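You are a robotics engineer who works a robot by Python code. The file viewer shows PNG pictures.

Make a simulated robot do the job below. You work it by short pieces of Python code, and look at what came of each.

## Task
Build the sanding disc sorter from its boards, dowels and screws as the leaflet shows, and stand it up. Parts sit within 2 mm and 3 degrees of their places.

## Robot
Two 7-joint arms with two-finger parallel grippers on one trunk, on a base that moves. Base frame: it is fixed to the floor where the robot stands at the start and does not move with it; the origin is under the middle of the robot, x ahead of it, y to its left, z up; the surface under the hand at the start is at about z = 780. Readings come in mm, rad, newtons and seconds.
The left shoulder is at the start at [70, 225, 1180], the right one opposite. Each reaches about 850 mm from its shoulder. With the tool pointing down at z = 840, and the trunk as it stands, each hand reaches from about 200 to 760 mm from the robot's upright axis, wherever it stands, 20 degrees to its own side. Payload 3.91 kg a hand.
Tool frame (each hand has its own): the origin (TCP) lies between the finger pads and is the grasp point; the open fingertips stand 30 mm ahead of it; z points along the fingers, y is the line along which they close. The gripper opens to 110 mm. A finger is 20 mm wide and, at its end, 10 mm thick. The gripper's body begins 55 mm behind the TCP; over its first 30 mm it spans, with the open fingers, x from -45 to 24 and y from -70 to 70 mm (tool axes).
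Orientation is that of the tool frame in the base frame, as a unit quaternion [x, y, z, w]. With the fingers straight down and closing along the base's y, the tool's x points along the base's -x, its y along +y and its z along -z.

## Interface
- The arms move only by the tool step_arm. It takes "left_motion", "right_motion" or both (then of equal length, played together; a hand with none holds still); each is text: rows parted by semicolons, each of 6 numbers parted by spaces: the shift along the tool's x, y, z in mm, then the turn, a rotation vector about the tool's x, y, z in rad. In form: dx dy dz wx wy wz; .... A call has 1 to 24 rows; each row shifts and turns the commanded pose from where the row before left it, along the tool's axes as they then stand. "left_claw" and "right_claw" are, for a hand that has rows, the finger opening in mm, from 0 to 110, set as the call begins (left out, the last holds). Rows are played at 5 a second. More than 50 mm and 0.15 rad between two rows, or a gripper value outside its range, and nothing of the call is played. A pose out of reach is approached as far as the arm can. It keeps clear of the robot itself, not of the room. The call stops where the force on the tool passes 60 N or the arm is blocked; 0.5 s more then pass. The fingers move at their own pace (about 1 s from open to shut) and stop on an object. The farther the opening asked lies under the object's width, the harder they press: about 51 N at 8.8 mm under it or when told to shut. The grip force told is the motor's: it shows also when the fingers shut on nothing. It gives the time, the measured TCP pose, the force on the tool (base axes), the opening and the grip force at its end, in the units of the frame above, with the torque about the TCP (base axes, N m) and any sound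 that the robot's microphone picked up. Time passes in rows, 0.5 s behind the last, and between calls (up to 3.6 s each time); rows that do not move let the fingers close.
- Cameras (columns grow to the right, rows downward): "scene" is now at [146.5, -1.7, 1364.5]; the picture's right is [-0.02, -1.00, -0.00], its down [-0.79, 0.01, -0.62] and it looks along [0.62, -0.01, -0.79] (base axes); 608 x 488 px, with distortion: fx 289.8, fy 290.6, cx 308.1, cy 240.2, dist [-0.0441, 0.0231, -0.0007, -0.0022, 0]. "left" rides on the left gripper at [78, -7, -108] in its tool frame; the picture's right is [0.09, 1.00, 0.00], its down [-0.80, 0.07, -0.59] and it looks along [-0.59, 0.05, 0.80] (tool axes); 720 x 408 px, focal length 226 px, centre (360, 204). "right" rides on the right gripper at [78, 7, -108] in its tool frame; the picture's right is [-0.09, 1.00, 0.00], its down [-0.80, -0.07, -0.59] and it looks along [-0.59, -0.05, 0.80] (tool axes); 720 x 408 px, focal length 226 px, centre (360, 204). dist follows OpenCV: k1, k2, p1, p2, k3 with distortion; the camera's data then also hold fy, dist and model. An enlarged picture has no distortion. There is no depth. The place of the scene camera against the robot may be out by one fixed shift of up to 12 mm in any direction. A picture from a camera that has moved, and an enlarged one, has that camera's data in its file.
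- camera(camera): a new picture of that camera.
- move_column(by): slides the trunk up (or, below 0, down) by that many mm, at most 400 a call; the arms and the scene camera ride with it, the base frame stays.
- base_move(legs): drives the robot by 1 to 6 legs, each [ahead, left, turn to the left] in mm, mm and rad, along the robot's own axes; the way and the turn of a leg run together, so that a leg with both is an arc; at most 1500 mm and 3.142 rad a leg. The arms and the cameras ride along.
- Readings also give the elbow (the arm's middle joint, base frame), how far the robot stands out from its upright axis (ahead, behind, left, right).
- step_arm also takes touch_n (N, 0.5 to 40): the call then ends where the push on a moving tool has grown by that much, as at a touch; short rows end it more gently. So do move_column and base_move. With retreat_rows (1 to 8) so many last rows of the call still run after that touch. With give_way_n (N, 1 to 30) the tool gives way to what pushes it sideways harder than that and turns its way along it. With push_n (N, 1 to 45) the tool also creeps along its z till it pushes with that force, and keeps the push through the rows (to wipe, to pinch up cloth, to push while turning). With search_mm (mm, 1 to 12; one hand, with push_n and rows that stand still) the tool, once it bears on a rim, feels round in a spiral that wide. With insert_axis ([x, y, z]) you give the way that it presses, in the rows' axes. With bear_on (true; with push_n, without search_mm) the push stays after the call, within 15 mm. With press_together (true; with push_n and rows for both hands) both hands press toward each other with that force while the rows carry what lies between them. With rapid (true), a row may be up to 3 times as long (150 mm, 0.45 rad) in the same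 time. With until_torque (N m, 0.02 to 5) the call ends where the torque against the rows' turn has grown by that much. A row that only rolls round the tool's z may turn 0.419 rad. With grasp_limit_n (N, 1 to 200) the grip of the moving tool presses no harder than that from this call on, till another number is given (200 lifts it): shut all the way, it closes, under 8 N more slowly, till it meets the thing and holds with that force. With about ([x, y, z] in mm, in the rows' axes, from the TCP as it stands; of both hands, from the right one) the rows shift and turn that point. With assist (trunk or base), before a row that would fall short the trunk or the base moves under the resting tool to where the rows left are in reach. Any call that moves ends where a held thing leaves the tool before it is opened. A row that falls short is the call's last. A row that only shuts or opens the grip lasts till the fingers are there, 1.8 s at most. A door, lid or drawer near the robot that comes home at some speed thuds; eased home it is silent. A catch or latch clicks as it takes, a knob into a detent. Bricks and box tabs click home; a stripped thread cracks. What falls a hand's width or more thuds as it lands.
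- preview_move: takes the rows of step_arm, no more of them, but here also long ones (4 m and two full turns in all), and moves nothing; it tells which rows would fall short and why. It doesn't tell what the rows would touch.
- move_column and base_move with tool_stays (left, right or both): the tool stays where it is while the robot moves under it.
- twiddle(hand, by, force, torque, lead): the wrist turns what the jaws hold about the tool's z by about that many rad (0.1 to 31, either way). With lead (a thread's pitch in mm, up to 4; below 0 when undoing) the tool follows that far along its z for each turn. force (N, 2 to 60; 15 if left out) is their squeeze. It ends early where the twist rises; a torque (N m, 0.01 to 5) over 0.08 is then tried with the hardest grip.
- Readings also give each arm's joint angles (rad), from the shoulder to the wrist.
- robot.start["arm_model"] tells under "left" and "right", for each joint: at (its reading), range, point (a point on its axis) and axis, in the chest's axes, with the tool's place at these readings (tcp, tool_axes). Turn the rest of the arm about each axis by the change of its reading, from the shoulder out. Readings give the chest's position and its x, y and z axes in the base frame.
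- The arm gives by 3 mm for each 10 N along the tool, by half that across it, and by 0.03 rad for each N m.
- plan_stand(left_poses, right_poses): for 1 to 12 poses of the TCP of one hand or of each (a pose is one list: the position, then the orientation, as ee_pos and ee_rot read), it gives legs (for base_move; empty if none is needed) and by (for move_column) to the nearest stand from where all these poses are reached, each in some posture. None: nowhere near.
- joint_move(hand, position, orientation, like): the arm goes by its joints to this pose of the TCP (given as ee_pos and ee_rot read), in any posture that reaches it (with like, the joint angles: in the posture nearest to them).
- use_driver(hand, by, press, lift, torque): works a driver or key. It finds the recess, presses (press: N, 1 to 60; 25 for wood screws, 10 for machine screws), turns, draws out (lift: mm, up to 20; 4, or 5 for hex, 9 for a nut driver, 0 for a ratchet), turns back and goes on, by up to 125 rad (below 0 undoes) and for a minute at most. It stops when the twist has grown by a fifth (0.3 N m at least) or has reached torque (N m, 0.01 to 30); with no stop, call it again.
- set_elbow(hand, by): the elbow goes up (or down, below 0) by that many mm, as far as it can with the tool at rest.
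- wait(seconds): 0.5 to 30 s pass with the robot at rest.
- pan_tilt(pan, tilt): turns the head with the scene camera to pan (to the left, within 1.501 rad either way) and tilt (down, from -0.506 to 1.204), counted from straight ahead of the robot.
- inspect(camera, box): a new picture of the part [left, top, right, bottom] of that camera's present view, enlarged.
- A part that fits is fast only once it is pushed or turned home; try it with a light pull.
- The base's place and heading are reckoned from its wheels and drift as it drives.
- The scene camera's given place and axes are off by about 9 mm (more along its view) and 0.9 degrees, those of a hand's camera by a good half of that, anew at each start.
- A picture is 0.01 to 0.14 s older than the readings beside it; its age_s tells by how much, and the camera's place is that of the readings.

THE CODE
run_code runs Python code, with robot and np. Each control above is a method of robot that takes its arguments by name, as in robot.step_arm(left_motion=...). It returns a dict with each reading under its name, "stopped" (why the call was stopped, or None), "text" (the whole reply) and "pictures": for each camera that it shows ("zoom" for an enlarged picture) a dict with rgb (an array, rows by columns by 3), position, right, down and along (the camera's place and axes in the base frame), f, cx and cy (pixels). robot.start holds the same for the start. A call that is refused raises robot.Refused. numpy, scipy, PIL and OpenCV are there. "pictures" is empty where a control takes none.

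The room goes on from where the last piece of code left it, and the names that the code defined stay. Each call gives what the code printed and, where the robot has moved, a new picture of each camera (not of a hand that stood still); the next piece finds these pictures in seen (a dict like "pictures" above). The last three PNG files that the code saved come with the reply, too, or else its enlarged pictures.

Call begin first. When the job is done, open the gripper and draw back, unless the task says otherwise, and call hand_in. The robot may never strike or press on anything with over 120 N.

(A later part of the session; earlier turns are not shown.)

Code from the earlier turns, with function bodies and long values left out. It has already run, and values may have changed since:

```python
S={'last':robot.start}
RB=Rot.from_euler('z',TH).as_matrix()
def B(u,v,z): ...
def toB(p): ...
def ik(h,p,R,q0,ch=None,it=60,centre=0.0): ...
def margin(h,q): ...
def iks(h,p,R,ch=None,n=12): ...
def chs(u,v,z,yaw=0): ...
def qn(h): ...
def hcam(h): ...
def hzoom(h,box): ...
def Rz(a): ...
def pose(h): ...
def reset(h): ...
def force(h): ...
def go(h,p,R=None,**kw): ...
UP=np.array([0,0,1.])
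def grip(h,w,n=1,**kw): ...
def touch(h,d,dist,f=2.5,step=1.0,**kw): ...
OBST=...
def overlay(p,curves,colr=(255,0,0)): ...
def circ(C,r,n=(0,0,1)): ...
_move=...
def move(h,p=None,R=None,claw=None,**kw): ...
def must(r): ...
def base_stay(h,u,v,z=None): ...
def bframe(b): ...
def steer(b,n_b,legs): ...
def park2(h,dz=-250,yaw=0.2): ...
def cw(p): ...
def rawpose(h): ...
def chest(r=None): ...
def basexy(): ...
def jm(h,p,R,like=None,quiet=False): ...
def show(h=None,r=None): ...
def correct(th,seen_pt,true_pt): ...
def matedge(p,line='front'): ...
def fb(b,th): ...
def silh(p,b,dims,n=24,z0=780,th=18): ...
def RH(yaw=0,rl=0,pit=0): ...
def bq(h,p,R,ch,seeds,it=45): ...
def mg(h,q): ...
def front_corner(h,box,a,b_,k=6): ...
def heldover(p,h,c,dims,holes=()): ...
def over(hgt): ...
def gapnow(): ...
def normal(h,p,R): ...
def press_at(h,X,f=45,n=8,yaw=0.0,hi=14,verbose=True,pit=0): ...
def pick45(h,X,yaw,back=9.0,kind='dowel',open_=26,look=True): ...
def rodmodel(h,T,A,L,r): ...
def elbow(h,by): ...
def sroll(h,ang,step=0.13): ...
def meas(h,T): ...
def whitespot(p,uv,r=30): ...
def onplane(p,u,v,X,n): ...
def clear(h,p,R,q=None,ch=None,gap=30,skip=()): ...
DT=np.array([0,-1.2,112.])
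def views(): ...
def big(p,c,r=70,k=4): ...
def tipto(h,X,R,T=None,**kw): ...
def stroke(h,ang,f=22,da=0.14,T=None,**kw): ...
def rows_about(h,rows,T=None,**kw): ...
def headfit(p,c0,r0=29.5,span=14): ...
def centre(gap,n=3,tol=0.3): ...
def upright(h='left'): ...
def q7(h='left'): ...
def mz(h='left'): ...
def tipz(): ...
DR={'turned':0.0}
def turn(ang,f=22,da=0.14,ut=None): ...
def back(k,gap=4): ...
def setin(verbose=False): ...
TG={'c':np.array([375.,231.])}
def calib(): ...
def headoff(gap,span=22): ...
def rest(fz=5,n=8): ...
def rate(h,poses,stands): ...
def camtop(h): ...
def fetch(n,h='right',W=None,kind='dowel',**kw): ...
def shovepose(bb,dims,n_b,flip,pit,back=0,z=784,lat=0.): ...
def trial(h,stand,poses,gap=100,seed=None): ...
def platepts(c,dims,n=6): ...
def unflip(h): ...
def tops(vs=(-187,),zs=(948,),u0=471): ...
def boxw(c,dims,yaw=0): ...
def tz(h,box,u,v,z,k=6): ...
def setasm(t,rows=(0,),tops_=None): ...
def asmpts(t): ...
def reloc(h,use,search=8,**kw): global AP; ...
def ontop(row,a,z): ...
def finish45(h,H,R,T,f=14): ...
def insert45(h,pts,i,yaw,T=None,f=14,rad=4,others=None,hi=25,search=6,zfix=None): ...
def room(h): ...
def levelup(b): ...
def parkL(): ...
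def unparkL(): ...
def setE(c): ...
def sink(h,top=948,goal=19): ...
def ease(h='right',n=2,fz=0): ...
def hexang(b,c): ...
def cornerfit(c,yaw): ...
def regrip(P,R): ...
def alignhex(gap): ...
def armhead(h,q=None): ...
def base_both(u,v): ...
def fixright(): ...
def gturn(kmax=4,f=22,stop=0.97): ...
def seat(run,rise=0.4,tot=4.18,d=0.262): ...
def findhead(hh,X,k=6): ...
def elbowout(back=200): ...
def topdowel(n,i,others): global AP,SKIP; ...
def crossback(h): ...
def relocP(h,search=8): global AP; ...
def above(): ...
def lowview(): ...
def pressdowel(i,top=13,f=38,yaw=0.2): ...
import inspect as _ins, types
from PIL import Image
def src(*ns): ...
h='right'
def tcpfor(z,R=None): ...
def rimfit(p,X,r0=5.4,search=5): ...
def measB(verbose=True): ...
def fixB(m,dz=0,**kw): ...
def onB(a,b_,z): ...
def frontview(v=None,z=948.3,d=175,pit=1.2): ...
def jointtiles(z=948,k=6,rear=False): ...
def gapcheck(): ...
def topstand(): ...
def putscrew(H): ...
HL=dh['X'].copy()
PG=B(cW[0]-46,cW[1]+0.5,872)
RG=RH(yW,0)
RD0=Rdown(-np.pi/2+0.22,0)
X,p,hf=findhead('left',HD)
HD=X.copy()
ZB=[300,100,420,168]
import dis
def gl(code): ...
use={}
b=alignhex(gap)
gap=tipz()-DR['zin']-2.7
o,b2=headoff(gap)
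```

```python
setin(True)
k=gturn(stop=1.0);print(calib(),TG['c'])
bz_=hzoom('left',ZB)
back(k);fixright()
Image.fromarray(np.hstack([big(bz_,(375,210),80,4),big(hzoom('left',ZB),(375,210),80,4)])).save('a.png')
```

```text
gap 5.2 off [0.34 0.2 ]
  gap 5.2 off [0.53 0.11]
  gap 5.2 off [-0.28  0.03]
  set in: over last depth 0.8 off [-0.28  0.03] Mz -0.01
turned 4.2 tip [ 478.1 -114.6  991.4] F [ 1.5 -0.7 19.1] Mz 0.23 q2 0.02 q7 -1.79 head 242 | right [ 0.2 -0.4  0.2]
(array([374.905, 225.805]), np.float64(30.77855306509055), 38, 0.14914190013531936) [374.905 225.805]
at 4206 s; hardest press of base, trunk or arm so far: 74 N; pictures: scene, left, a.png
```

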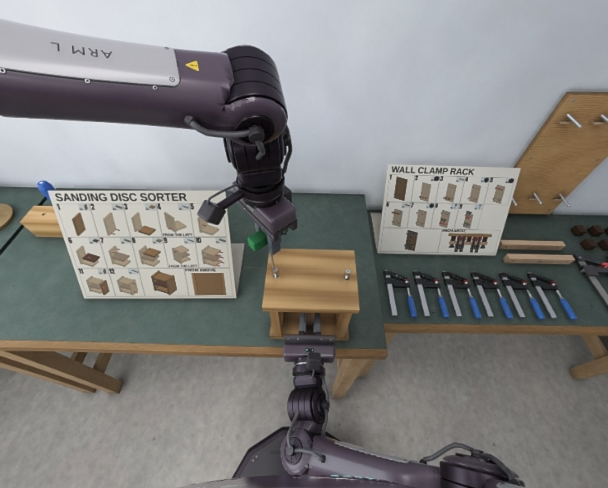

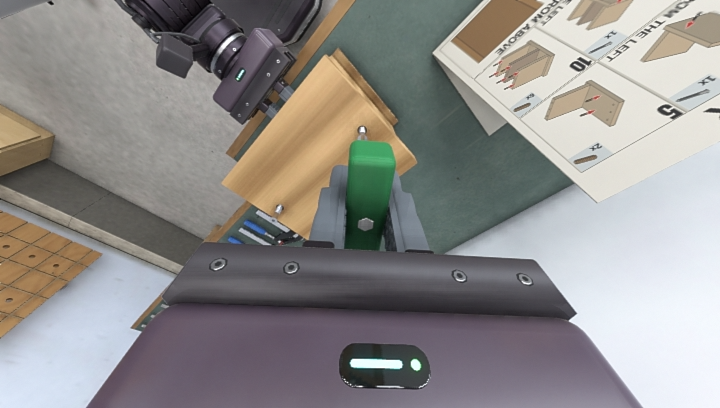

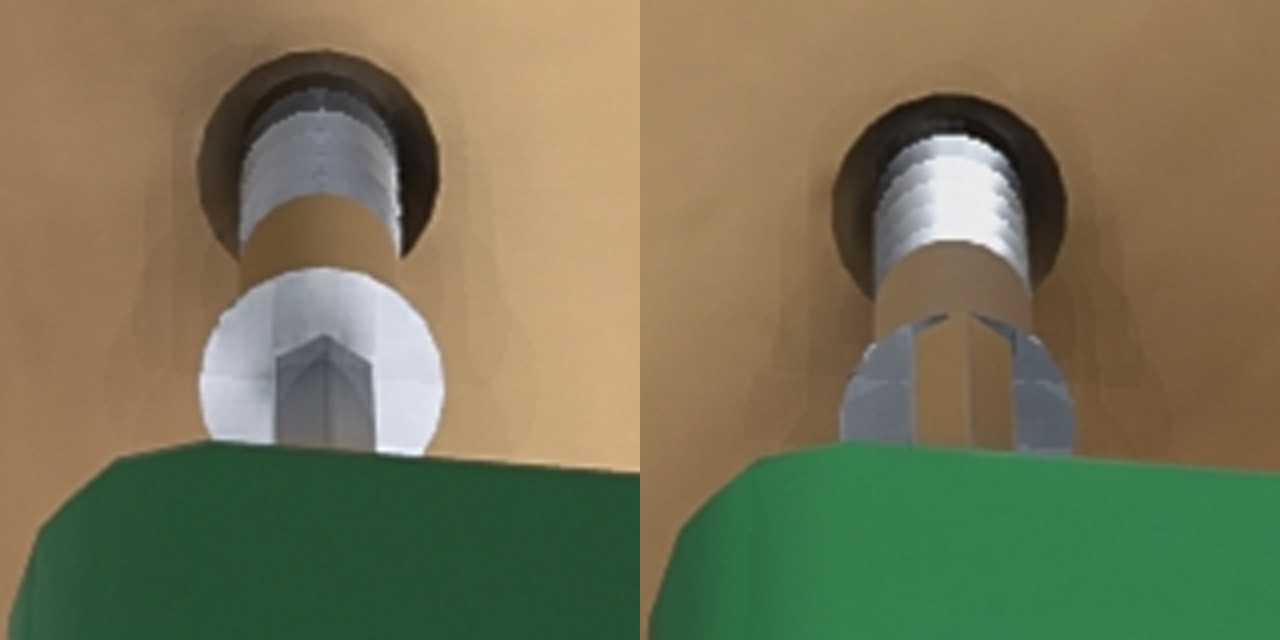

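```python
def strokes(n,lim=0.93):
    for i in range(n):
        setin();k=gturn(stop=1.0);calib();m=mz();back(k);fixright()
        if m>lim: print('near the end');break
    Image.fromarray(big(hzoom('left',ZB),(375,210),80,4)).save('a.png');show('right')
strokes(5)
```

```text
set in: over last depth -1.9 off [-0.36  0.36] Mz 0.07
turned 8.4 tip [ 479.3 -115.   988. ] F [ 0.4  1.2 19.9] Mz 0.30 q2 0.04 q7 -1.81 head 248 | right [ 0.2 -0.6  0.4]
  set in: over last depth 0.7 off [0.1  0.21] Mz 0.02
turned 12.6 tip [ 478.7 -117.3  986.2] F [-1.6  1.1 21.7] Mz 0.34 q2 0.01 q7 -1.76 head 242 | right [ 0.8  0.1 -0.9]
  set in: over last depth 0.7 off [-0.07 -0.03] Mz -0.02
turned 16.8 tip [ 479.8 -117.   984.7] F [ 0.5  1.2 21.2] Mz 0.44 q2 0.03 q7 -1.77 head 247 | right [1.5 0.5 0.1]
  right drifted [-0.5 -6.4 -0.3] 0.055
  set in: over last depth -0.6 off [-0.5   0.26] Mz 0.0
turned 20.9 tip [ 480.1 -117.2  982.5] F [-1.3  0.8 21.6] Mz 0.50 q2 0.01 q7 -1.72 head 243 | right [ 2.5  1.  -0.2]
  set in: over last depth 0.4 off [-0.05 -0.08] Mz -0.02
turned 25.1 tip [ 480.  -120.5  980.5] F [-1.3  1.2 22.4] Mz 0.53 q2 0.01 q7 -1.70 head 244 | right [2.1 1.  0.3]
right p [ 427.5 -195.4  872.1] z [ 0.997 -0.067  0.026] y [-0.067 -0.998 -0.001] F [-1.1 -4.   0.3] M [-0.08 -0.7  -0.2 ] gap 17.6 50.9
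at 4324 s; hardest press of base, trunk or arm so far: 74 N; pictures: scene, right, left, a.png
```

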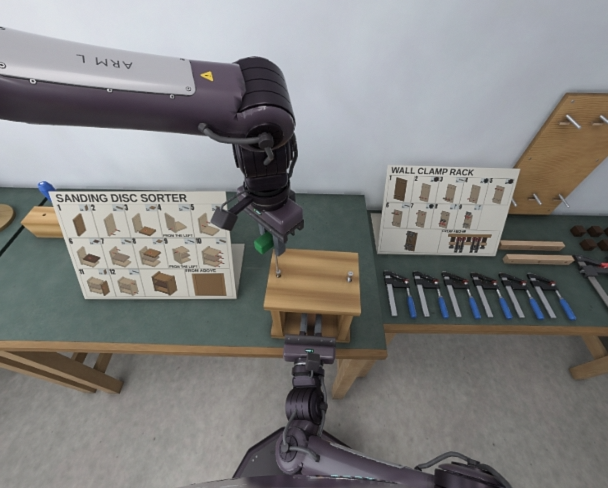

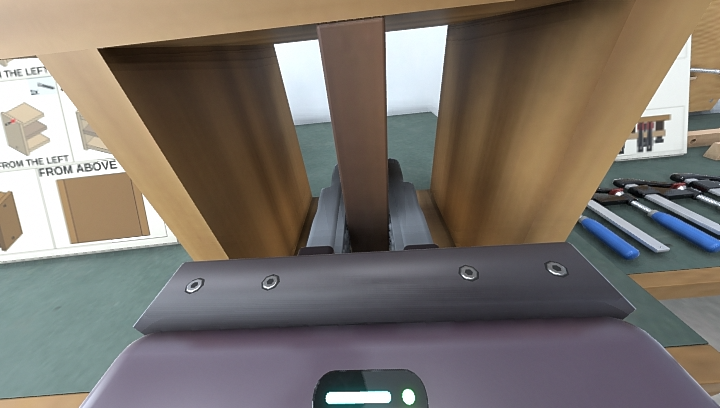

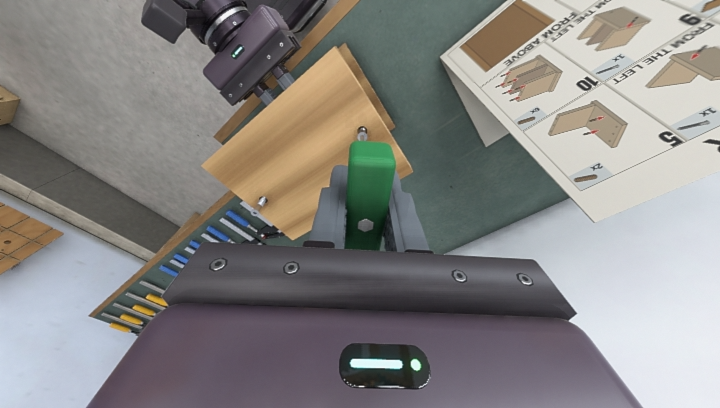

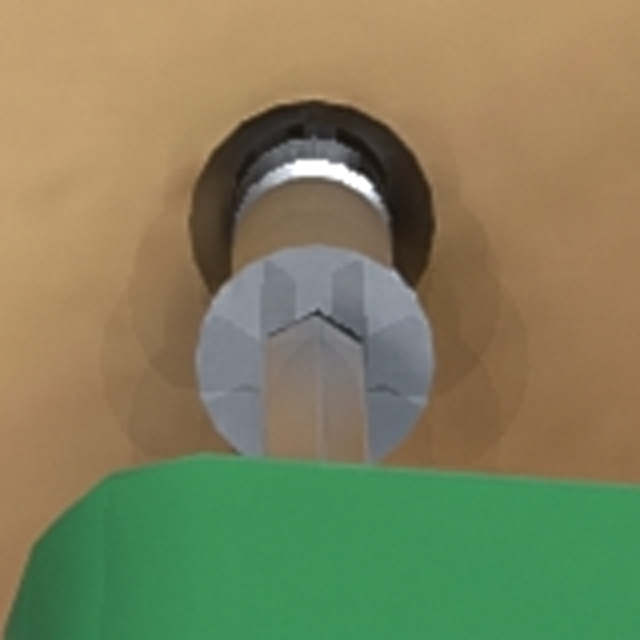

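```python
strokes(5)
```

```text
set in: over last depth -1.1 off [-0.63  0.33] Mz 0.02
turned 29.3 tip [ 481.7 -120.6  977.5] F [-1.1 -0.8 19.2] Mz 0.62 q2 0.01 q7 -1.67 head 244 | right [ 1.9  1.2 -0.6]
  right drifted [-1.  -3.3  1.4] 0.047
  set in: over last depth 0.6 off [ 0.09 -0.39] Mz 0.22
turned 33.5 tip [ 482.4 -123.3  976.6] F [-2.4  0.9 21.7] Mz 0.66 q2 0.01 q7 -1.64 head 245 | right [-0.1  0.7 -0.1]
  set in: over last depth 0.2 off [-0.   -0.14] Mz 0.0
turned 37.7 tip [ 481.2 -124.2  974.5] F [-1.7  0.6 22.2] Mz 0.17 q2 0.01 q7 -1.62 head 246 | right [1.4 1.3 0.3]
  set in: over last depth 0.5 off [-0.11  0.35] Mz 0.18
turned 41.9 tip [ 482.2 -124.8  971.3] F [-0.8  1.7 21.4] Mz 0.77 q2 -0.01 q7 -1.59 head 243 | right [-0.3  1.4 -1. ]
  right drifted [ 0.2 -2.6  2.1] 0.047
  set in: over last depth 0.1 off [-0.48  0.35] Mz 0.03
turned 46.1 tip [ 484.3 -126.9  969.7] F [-1.5  1.3 22. ] Mz 0.80 q2 -0.00 q7 -1.57 head 245 | right [-0.9  2.3 -0.9]
right p [ 425.3 -199.5  871.6] z [ 0.994 -0.11   0.025] y [-0.11  -0.994  0.002] F [ 0.8 -2.  -0.2] M [-0.1  -0.73  0.08] gap 17.9 51.3
at 4455 s; hardest press of base, trunk or arm so far: 74 N; pictures: scene, right, left, a.png
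```

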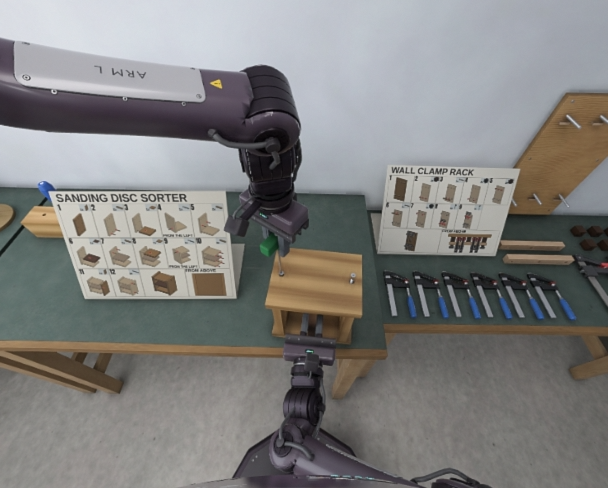

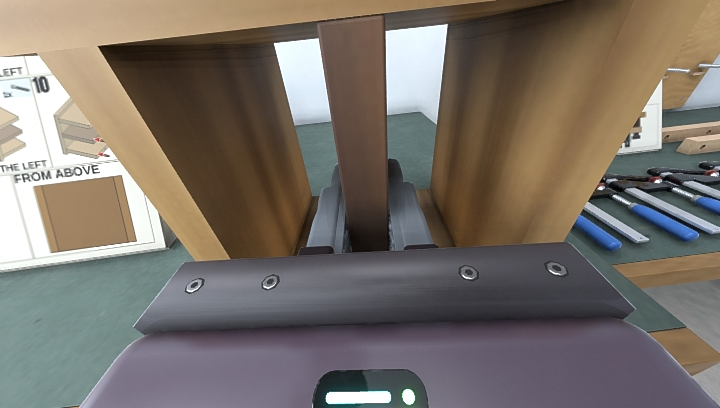

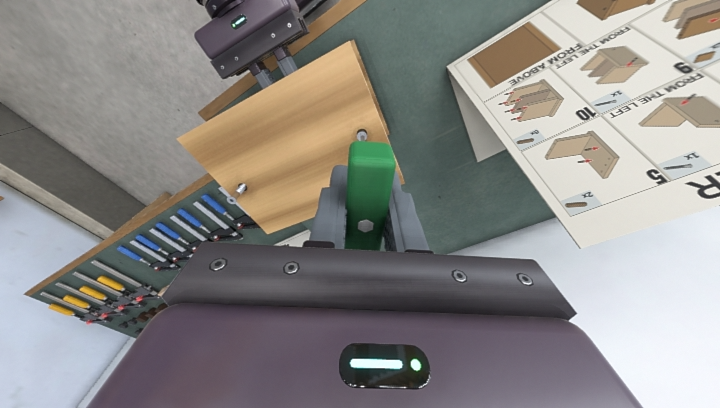

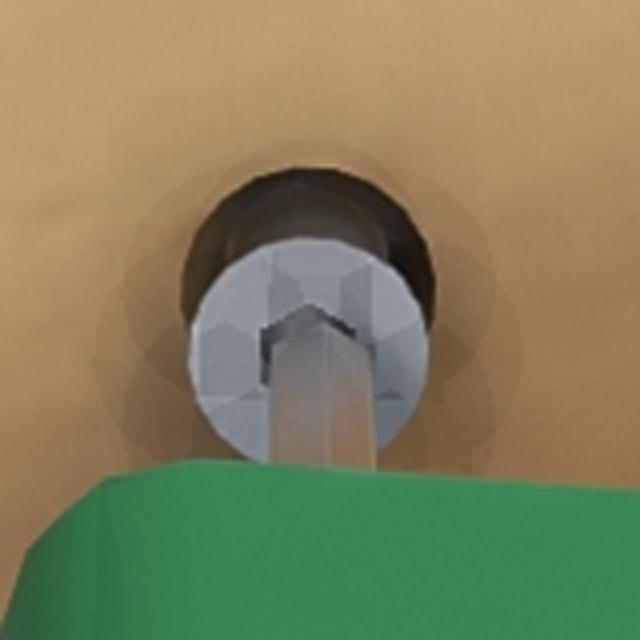

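```python
print(qn('right'),qn('left'))
strokes(2,lim=1.0);print(qn('right'),qn('left'))
```

```text
[-0.017 -0.002 -1.159  1.016  1.337  0.192 -2.602] [ 1.901  0.271 -1.981  1.621 -1.236  0.302  2.286]
  set in: over last depth 0.0 off [-0.07 -0.3 ] Mz -0.02
turned 50.3 tip [ 484.8 -126.8  968.1] F [-2.4  0.2 21.4] Mz 0.91 q2 -0.01 q7 -1.51 head 245 | right [ 0.4  2.5 -1.2]
  right drifted [ 0.9 -2.5 -0.8] 0.047
  set in: over last depth -0.7 off [-0.1  -0.08] Mz 0.02
turned 54.5 tip [ 485.1 -128.2  966.4] F [-0.2  1.7 22. ] Mz 0.97 q2 0.00 q7 -1.48 head 247 | right [-0.6  2.2  0.3]
right p [ 424.7 -199.6  870.8] z [ 0.991 -0.127  0.027] y [-0.127 -0.992  0.001] F [ 1.4 -2.4  0.2] M [-0.13 -0.74  0.12] gap 17.6 50.7
[-0.049 -0.028 -1.091  1.016  1.312  0.253 -2.627] [ 1.878  0.269 -1.963  1.609 -1.251  0.284  2.372]
at 4506 s; hardest press of base, trunk or arm so far: 74 N; pictures: scene, left, a.png
```

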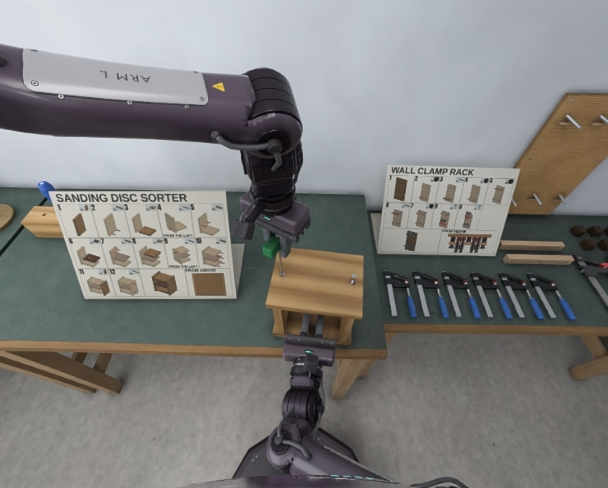

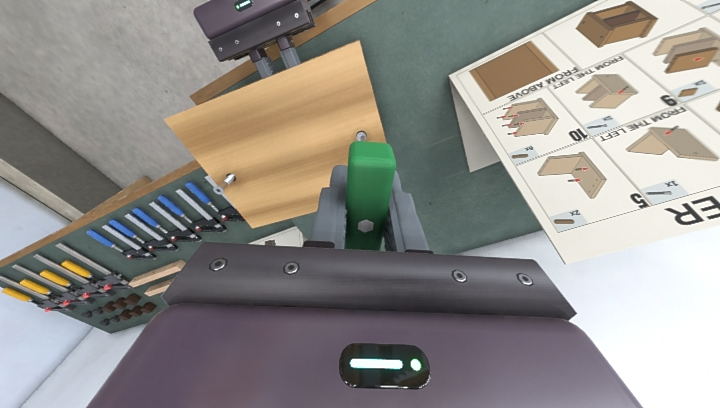

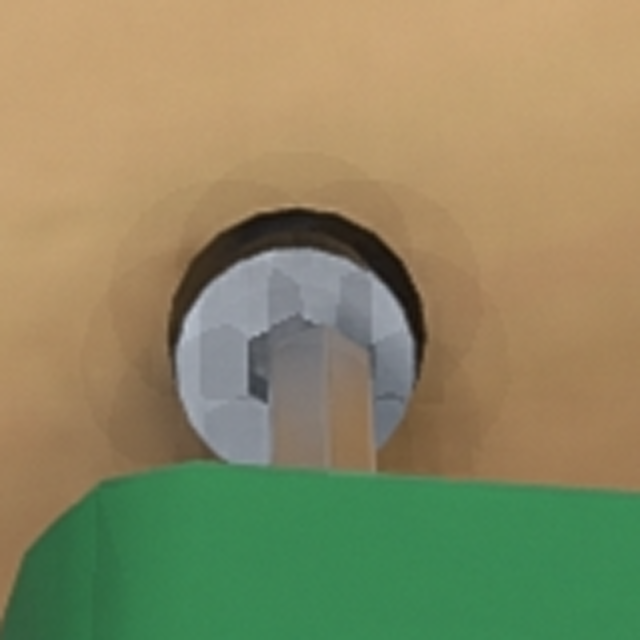

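```python
for rep in range(3):
    setin();done=seat(1.08)
    print(toB(meas('left',DT)).round(1),round(mz(),2),force('right').round(1))
    if done: break
    calib();back(int(round(DR['a']/(np.pi/3))));fixright()
bb=hzoom('left',ZB);Image.fromarray(big(bb,(375,210),80,4)).save('a.png')
```

```text
set in: over last depth -0.4 off [0.48 0.06] Mz 0.17
  seat [0.96, 0.94, 0.99, 1.01, 1.06, 1.04, 1.0, 1.02, 1.01, 1.02, 1.01, 0.24, 0.95, 1.03, 1.06, 1.04] turned 58.6
[ 484.5 -128.9  962.1] 1.04 [2.2 0.3 0.5]
  set in: over last depth 1.2 off [0.51 0.65] Mz -0.55
  seat [0.99, 1.08, 1.06, 1.07, 1.05, 1.06, 1.09, 1.11, 1.05, 1.04, 1.48, 1.71] turned 61.6
[ 484.4 -129.4  960.9] 1.71 [-1.1  1.3 -0.3]
at 4575 s; hardest press of base, trunk or arm so far: 74 N; pictures: scene, left, a.png
```

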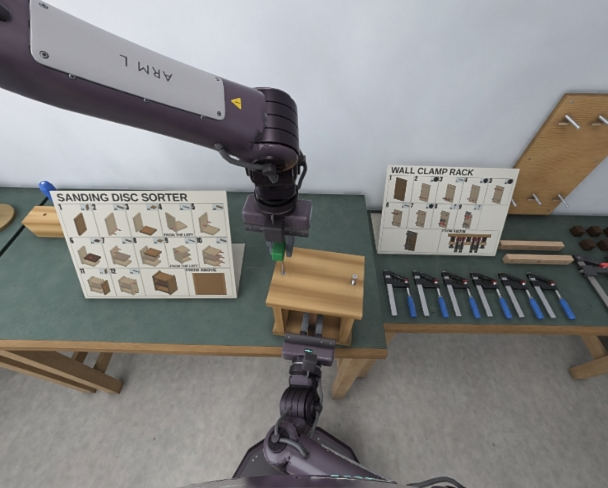

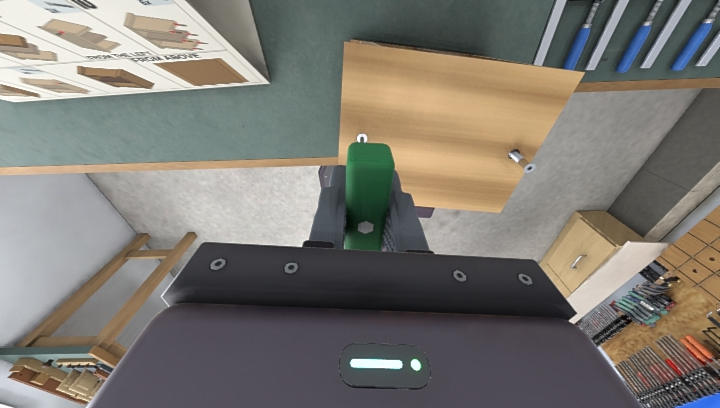

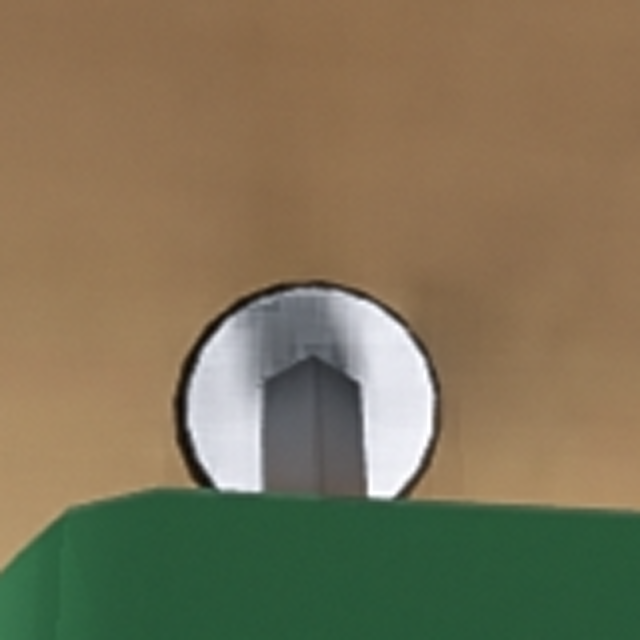

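```python
back(2,gap=14)
DT=np.array([0,-1.2,109.8])
del OBST['scrL'];del OBST['scrR']
reset('left');must(move('left',pose('left')[0]+UP*90,quiet=True))
must(tipto('left',B(470,-100,1075),RD0,quiet=True));print(qn('left'))
show('right')
for yw in (0.0,0.1):
  for st in [(0,-315,1345),(-15,-310,1360)]:
    ch=chs(*st);out=[]
    for b_ in (-78,0):
        for dy in (0,-0.1):
            P=B(478,-189,872)+RB@Rz(yw+dy)@np.array([-46,b_,0]);qs=iks('right',P,RH(yw+dy,0),ch,8)
            out.append((b_,dy,[(round(margin(h,x),2),x.round(1).tolist()) for x in qs[:1]]))
    print(yw,st,out)
```

```text
[ 2.204  0.353 -2.039  1.752 -1.23   0.534  1.576]
right p [ 424.6 -201.6  872.2] z [ 0.989 -0.14   0.037] y [-0.14 -0.99  0.  ] F [-0.2 -4.2  1.8] M [0.06 0.73 0.54] gap 17.6 50.6
0.0 (0, -315, 1345) [(-78, 0, [(0.19, [0.0, -0.1, -1.2, 0.9, 1.3, 0.2, -2.6])]), (-78, -0.1, [(0.11, [0.0, -0.3, -1.1, 0.7, 1.3, 0.3, -2.6])]), (0, 0, []), (0, -0.1, [])]
0.0 (-15, -310, 1360) [(-78, 0, [(0.19, [0.1, -0.2, -1.2, 0.7, 1.3, 0.2, -2.5])]), (-78, -0.1, [(0.07, [0.8, -0.3, -2.5, 0.9, -0.7, -1.8, 0.0])]), (0, 0, []), (0, -0.1, [])]
0.1 (0, -315, 1345) [(-78, 0, [(0.23, [0.1, -0.0, -1.3, 0.9, 1.2, 0.1, -2.6])]), (-78, -0.1, [(0.17, [0.1, -0.1, -1.2, 0.8, 1.3, 0.2, -2.6])]), (0, 0, [(0.04, [0.1, -0.4, -1.3, 0.5, 1.3, 0.2, -2.5])]), (0, -0.1, [])]
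0.1 (-15, -310, 1360) [(-78, 0, [(0.25, [0.1, -0.1, -1.3, 0.8, 1.2, 0.1, -2.5])]), (-78, -0.1, [(0.19, [0.1, -0.2, -1.2, 0.7, 1.3, 0.2, -2.5])]), (0, 0, [(0.0, [0.4, -0.4, -2.4, 0.2, 1.2, -0.9, -1.8])]), (0, -0.1, [])]
at 4582 s; hardest press of base, trunk or arm so far: 74 N; pictures: scene, left
```

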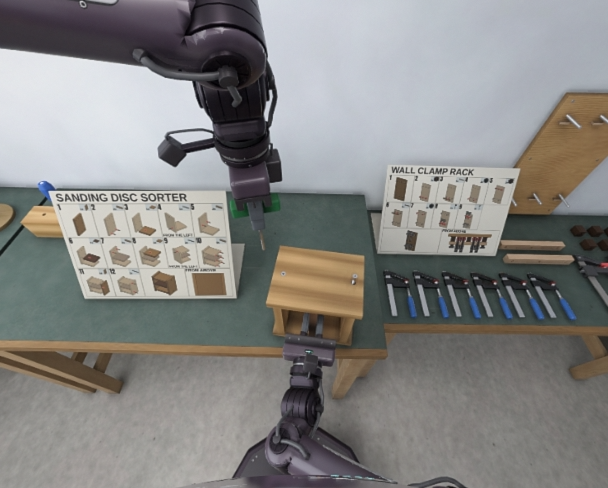

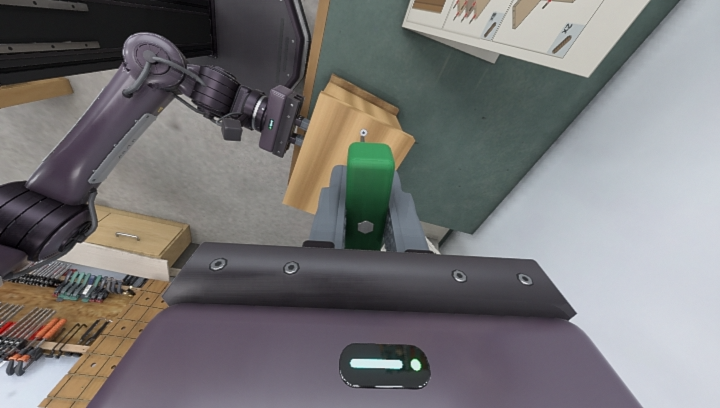

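```python
h='right'
grip(h,28,2);reset(h);p,R=pose(h);z=toB(R[:,2]);y0=np.arctan2(z[1],z[0]);print(y0)
base_stay(h,-90,-170);show(h)
pz=hcam(h);Xl=findhead('left',B(484.4,-129.4,966))[0];print('left head',toB(Xl).round(1))
cN=toB(Xl)[:2]-Rz(y0)[:2,:2]@np.array([0,78.]);print('centre',cN.round(1),'in tool',(RH(y0,0).T@(B(*cN,872)-pose(h)[0])).round(1))
Image.fromarray(overlay(pz,boxw((cN[0],cN[1],873),(150,18,150),y0)+boxw((cN[0],cN[1],957),(150,200,18),y0))).resize((1440,816)).save('a.png')
```

```text
-0.14187910648651986
base [ -93.902 -171.758   -0.009] hand [ 424. -199.  874.]
right p [ 424.5 -199.1  874.1] z [ 0.991 -0.133  0.022] y [-0.133 -0.991  0.005] F [0.5 0.4 0.2] M [-0.02 -0.   -0.04] gap 27.8 0.1
left head [ 483.2 -129.5  966. ]
centre [ 472.1 -206.8] in tool [-2.1  0.8 48.2]
at 4589 s; hardest press of base, trunk or arm so far: 74 N; pictures: scene, right, left, a.png
```

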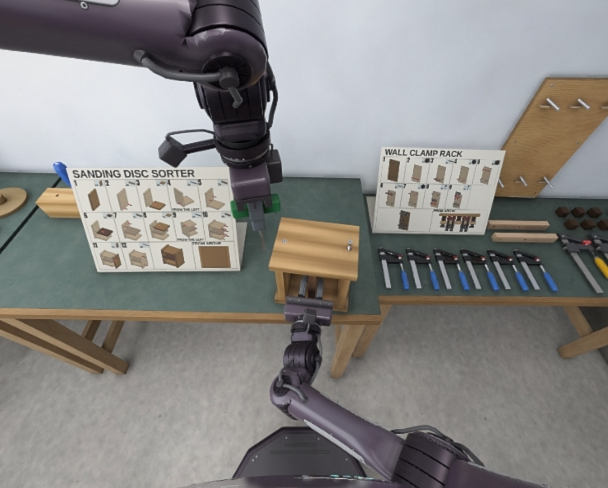

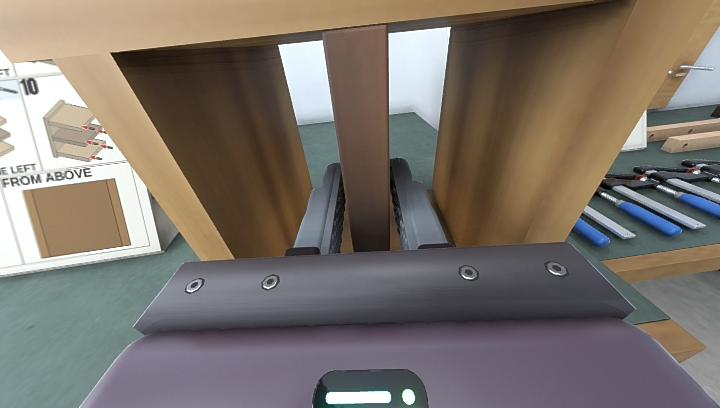

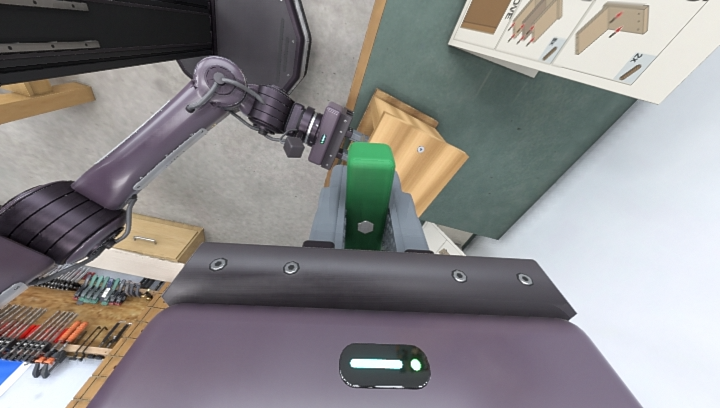

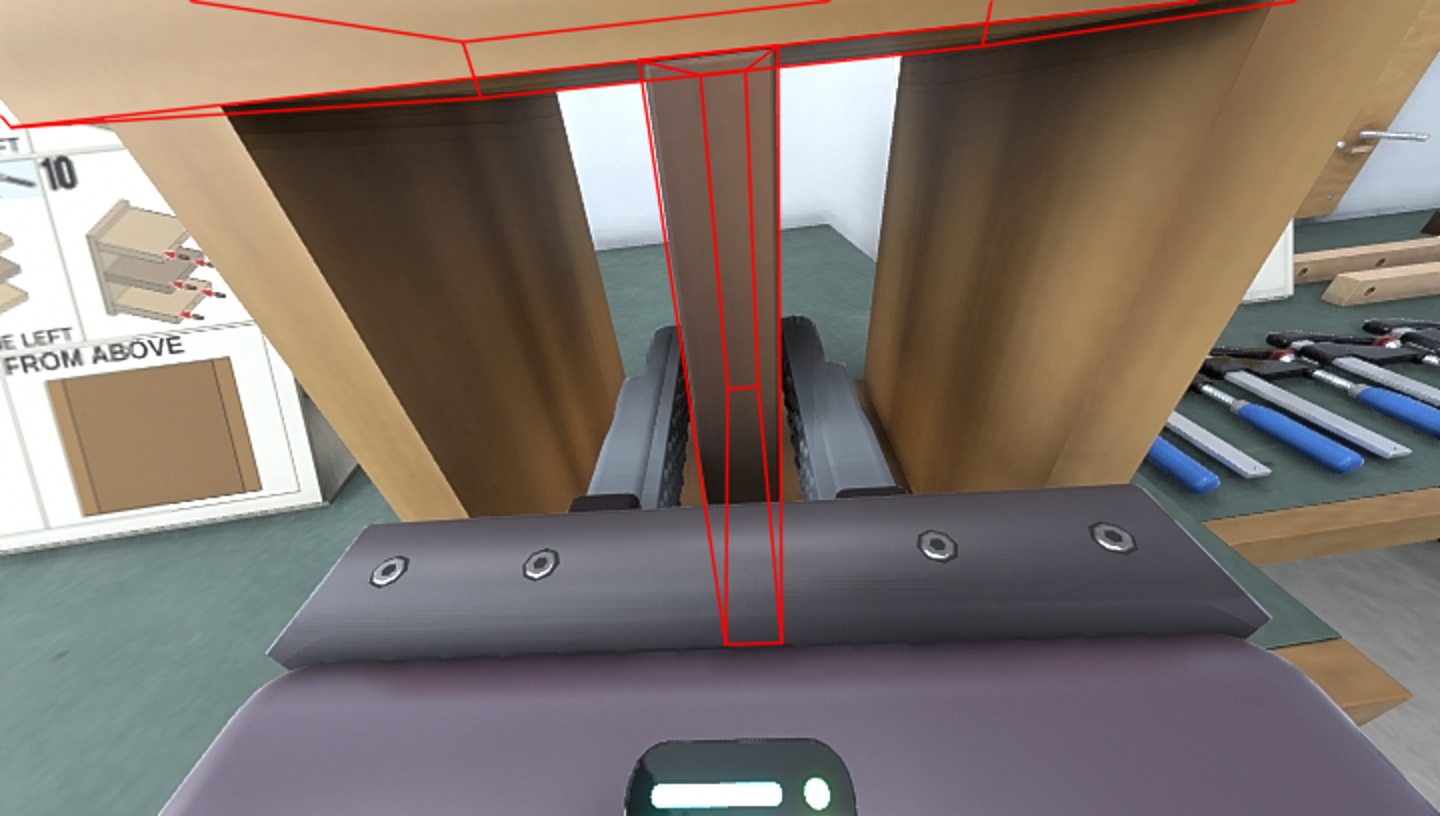

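```python
R=RH(y0,0)
must(_move(h,B(*cN,873)-R[:,2]*33,R,step=5,touch_n=5,quiet=True,tail=1))
grip(h,0,4);show(h)
must(_move(h,pose(h)[0]+UP*16,step=4,quiet=True,tail=2,contact=True));show(h)
yW=0.10;cW=np.array([484.,-175,948]);R=RH(yW,0)
must(_move(h,B(cW[0],cW[1],889)-R[:,2]*33,R,step=6,astep=0.03,quiet=True,tail=2,contact=True));show(h)
def setdown(zexp):
    dz=pose(h)[0][2]-zexp-7
    if dz>0: must(_move(h,pose(h)[0]-UP*dz,step=5,quiet=True,contact=True,touch_n=6))
    r=touch(h,-UP,12,f=4);print(' down',bool(r['stopped']),toB(rawpose(h)[0]).round(1),force(h).round(1))
    for k in range(10):
        if force(h)[2]>-2: break
        _move(h,pose(h)[0]-UP*1.0,contact=True,quiet=True,tail=2);print('  ',toB(rawpose(h)[0]).round(1),force(h).round(1),S['last'][h+'_moment'])
setdown(873)
grip(h,40,3);reset(h);show(h)
```

```text
right p [ 440.4 -205.   870.5] z [ 0.99  -0.144  0.008] y [-0.144 -0.99  -0.002] F [ 1.4  1.8 -0.8] M [-0.32 -0.8  -0.11] gap 17.5 50.9
right p [ 440.  -203.4  888.7] z [ 0.989 -0.146 -0.   ] y [-0.146 -0.989 -0.001] F [ -0.1  -0.  -16.9] M [0.13 0.57 0.  ] gap 17.7 51.0
right p [ 450.2 -179.7  888.4] z [ 0.995  0.097 -0.003] y [ 0.097 -0.995 -0.005] F [  0.1   1.2 -16.2] M [-0.02  0.52 -0.02] gap 17.7 50.7
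 down True [ 451.4 -179.2  874.3] [ -1.2   0.4 -13.5]
   [ 450.9 -179.5  874.1] [-0.8 -2.2 -7.2] [-0.12, 0.78, 0.36]
   [ 451.  -179.4  874.3] [ 0.2 -1.2 -9.4] [-0.2, -0.27, -0.17]
   [ 451.2 -179.3  874.5] [ 0.8  0.2 -4.9] [-0.17, -0.47, -0.46]
   [ 451.  -179.4  874.3] [ 0.8 -1.3  4.1] [0.0, 0.84, 0.74]
right p [ 449.8 -179.3  872.7] z [ 0.995  0.099 -0.006] y [ 0.099 -0.995 -0.004] F [-0.1 -0.3  0.2] M [0.02 0.02 0.01] gap 39.8 0.0
at 4605 s; hardest press of base, trunk or arm so far: 74 N; pictures: scene, right
```

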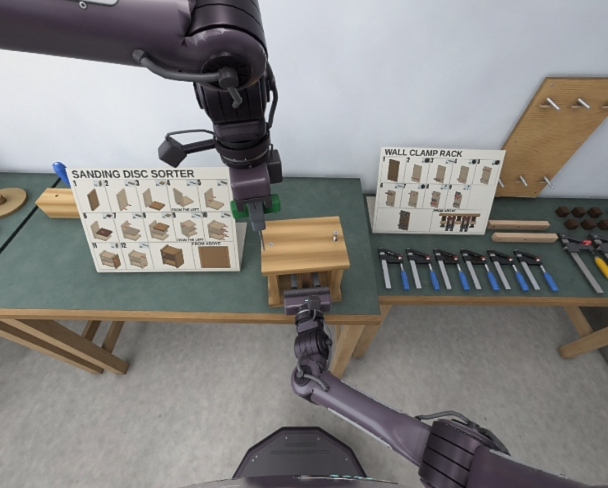

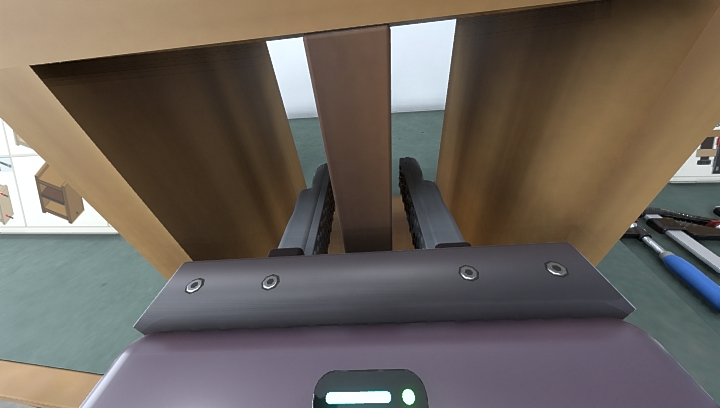

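```python
cW=np.array([483.8,-176.1,948]);yW=0.098;RG=RH(yW,0)
must(_move(h,onB(-125,0,872),RG,step=15,touch_n=5,quiet=True))
must(_move(h,onB(-125,-78,872),RG,step=20,touch_n=5,quiet=True))
base_stay(h,-90,-305);print(qn(h))
must(go(h,onB(-125,-78,872),RG,quiet=True))
p=hcam(h);Image.fromarray(overlay(p,boxw(toB(onB(0,-78,873)),(150,18,150),yW)+boxw((cW[0],cW[1],957),(150,200,18),yW))).resize((1440,816)).save('a.png')
```

```text
base [ -89.062 -299.329    0.003] hand [ 368. -265.  870.]
[ 0.035 -0.033 -1.141  0.998  1.108  0.241 -2.667]
at 4618 s; hardest press of base, trunk or arm so far: 74 N; pictures: scene, right, left, a.png
```

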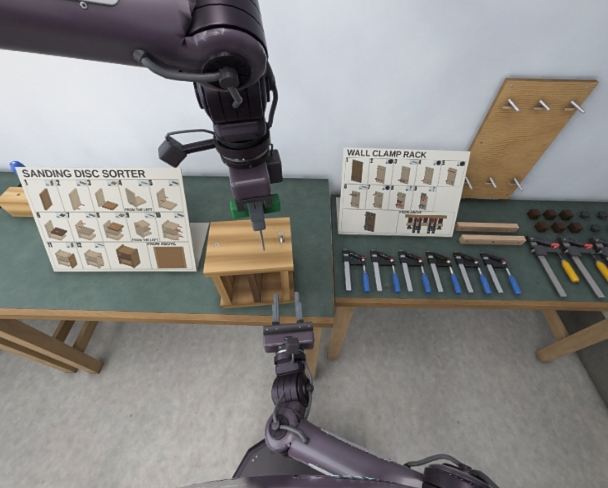

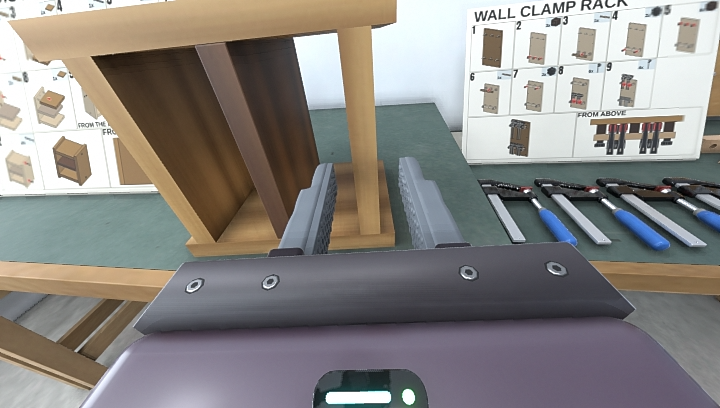

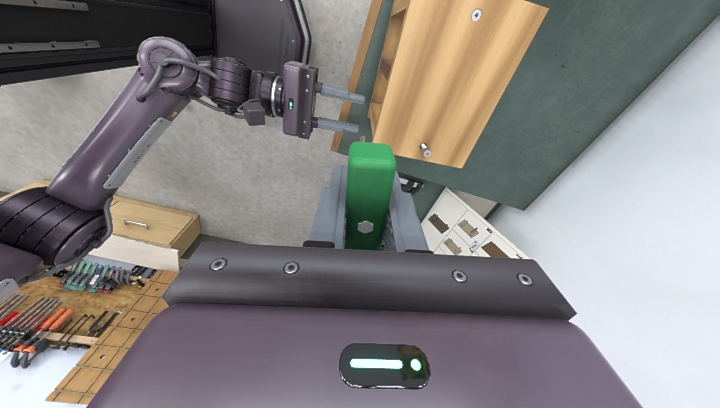

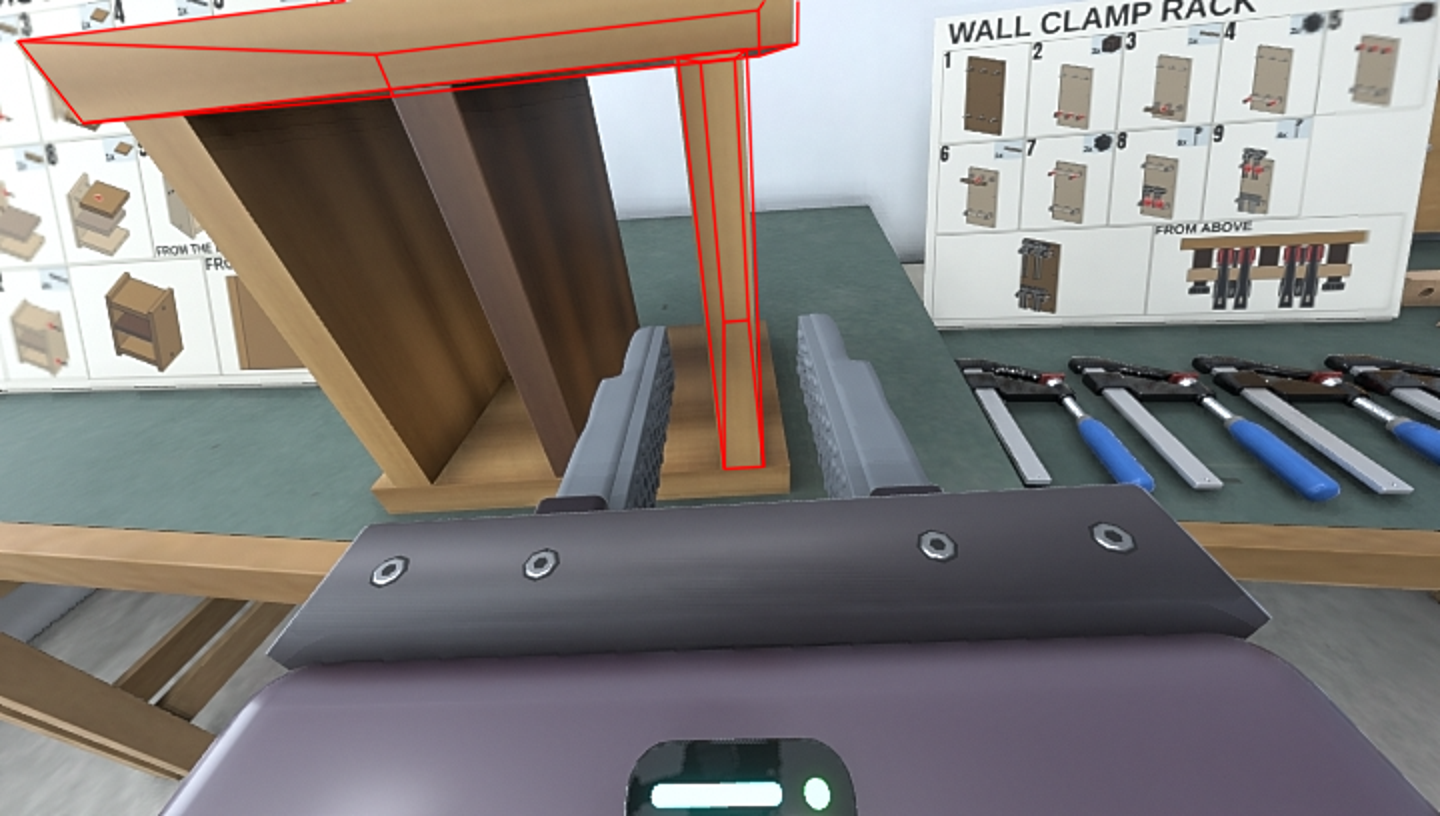

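```python
PG=onB(-44,-77.3,872)
must(_move(h,PG,RG,step=12,touch_n=5,quiet=True))
base_stay(h,12,-312);print(qn(h));show(h)
regrip(PG,RG)
HD=onB(0,-78,994.5)
must(tipto('left',HD+UP*36,RD0,quiet=True));print(qn('left'),armhead('left')[0])
X,p,hf=findhead('left',HD);print(toB(X).round(1),toB(HD).round(1),hf)
Image.fromarray(overlay(p,[circ(X,5)])).save('a.png')
```

```text
!! cut short: leg 1
base [ -89.083 -299.231    0.003] hand [ 448. -257.  872.]
[ 0.447 -0.115 -1.735  0.579  1.237 -0.326 -2.152]
right p [ 447.8 -257.4  871.5] z [0.995 0.102 0.   ] y [ 0.102 -0.995  0.004] F [-0.7 -0.   0. ] M [-0.02  0.01 -0.03] gap 39.8 0.0
right p [ 447.  -257.8  872.2] z [0.996 0.092 0.   ] y [ 0.092 -0.996  0.   ] F [-2.6  1.5  2.2] M [-0.26  0.52 -0.48] gap 17.8 50.7
[ 2.019  0.058 -2.18   1.185 -1.192  0.62   1.323] 270.04634389396006
[ 488.5 -252.1  994.5] [ 491.4 -253.7  994.5] (array([346.977, 189.441]), np.float64(28.043025440025293), 60, 0.5380315175900812)
at 4628 s; hardest press of base, trunk or arm so far: 74 N; pictures: scene, right, left, a.png
```

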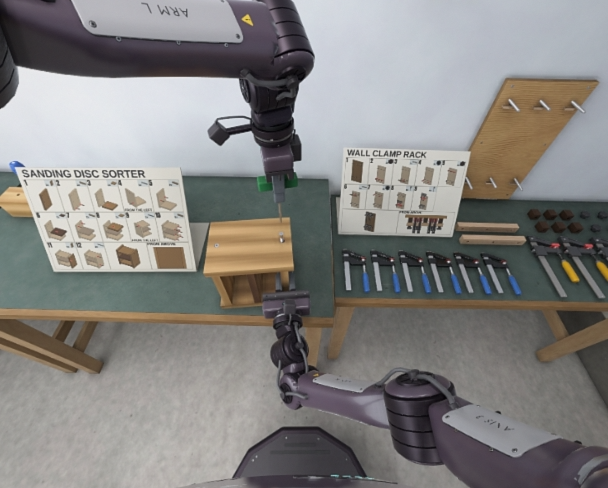

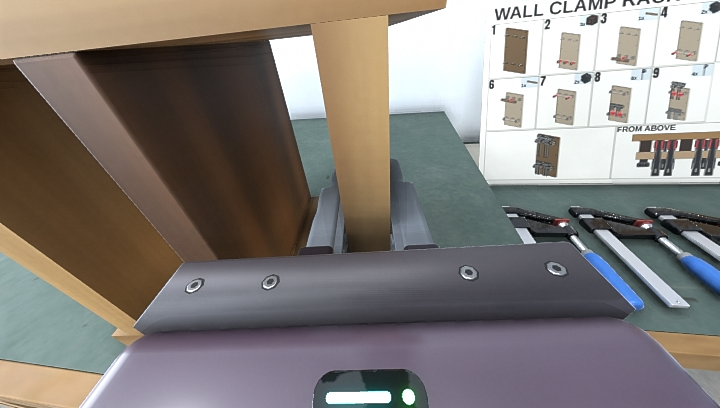

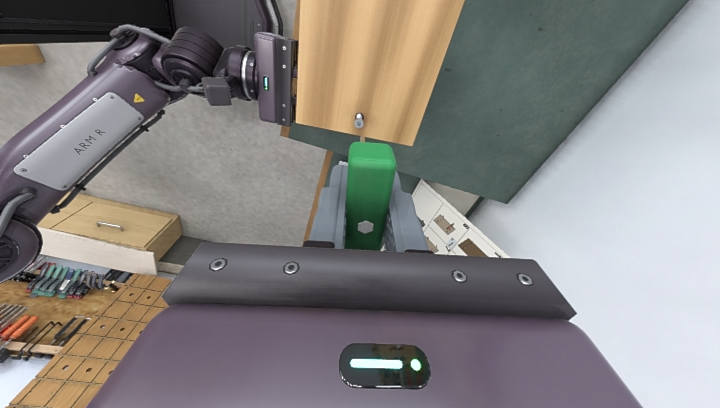

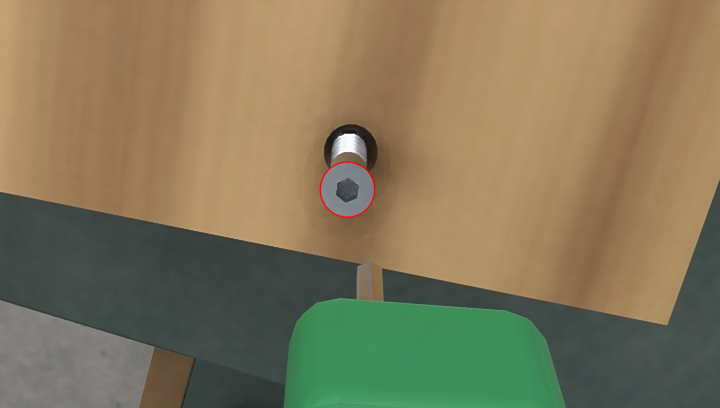

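```python
grip(h,40,2);reset(h)
print(toB(S['last']['right_elbow']).round());elbow(h,-25);print(toB(S['last']['right_elbow']).round())
q,e=ik(h,PG,RG,qn(h),chs(10,-312,chest()[0][2]));print(q.round(2),e,margin(h,q))
base_both(-40,-308);print(qn(h),qn('left'))
base_both(10,-312);print(qn(h),qn('left'),armhead('left')[0]);show(h)
```

```text
[  86. -468. 1080.]
  !! right hand out of reach, approached as far as the arm can: row 1
right [ 0.447 -0.126 -1.745  0.56   1.246 -0.337 -2.142]
[  86. -468. 1080.]
[ 0.33 -0.08 -1.84  0.76  1.45 -0.37 -2.32] 9.361099898216907e-05 0.01464289209862124
base [ -33.305 -308.728   -0.002]
[ 0.403 -0.098 -1.841  0.677  1.37  -0.407 -2.231] [ 2.075  0.195 -2.124  1.468 -1.178  0.534  1.454]
base [   4.013 -311.893    0.004]
[ 0.344 -0.077 -1.873  0.759  1.468 -0.4   -2.318] [ 2.094  0.286 -2.061  1.669 -1.194  0.466  1.56 ] 286.90714210338524
right p [ 446.6 -257.5  872.4] z [0.995 0.097 0.003] y [ 0.097 -0.995 -0.   ] F [-0.2 -0.7  1. ] M [0.02 0.02 0.02] gap 39.7 0.0
at 4633 s; hardest press of base, trunk or arm so far: 74 N; pictures: scene, right
```

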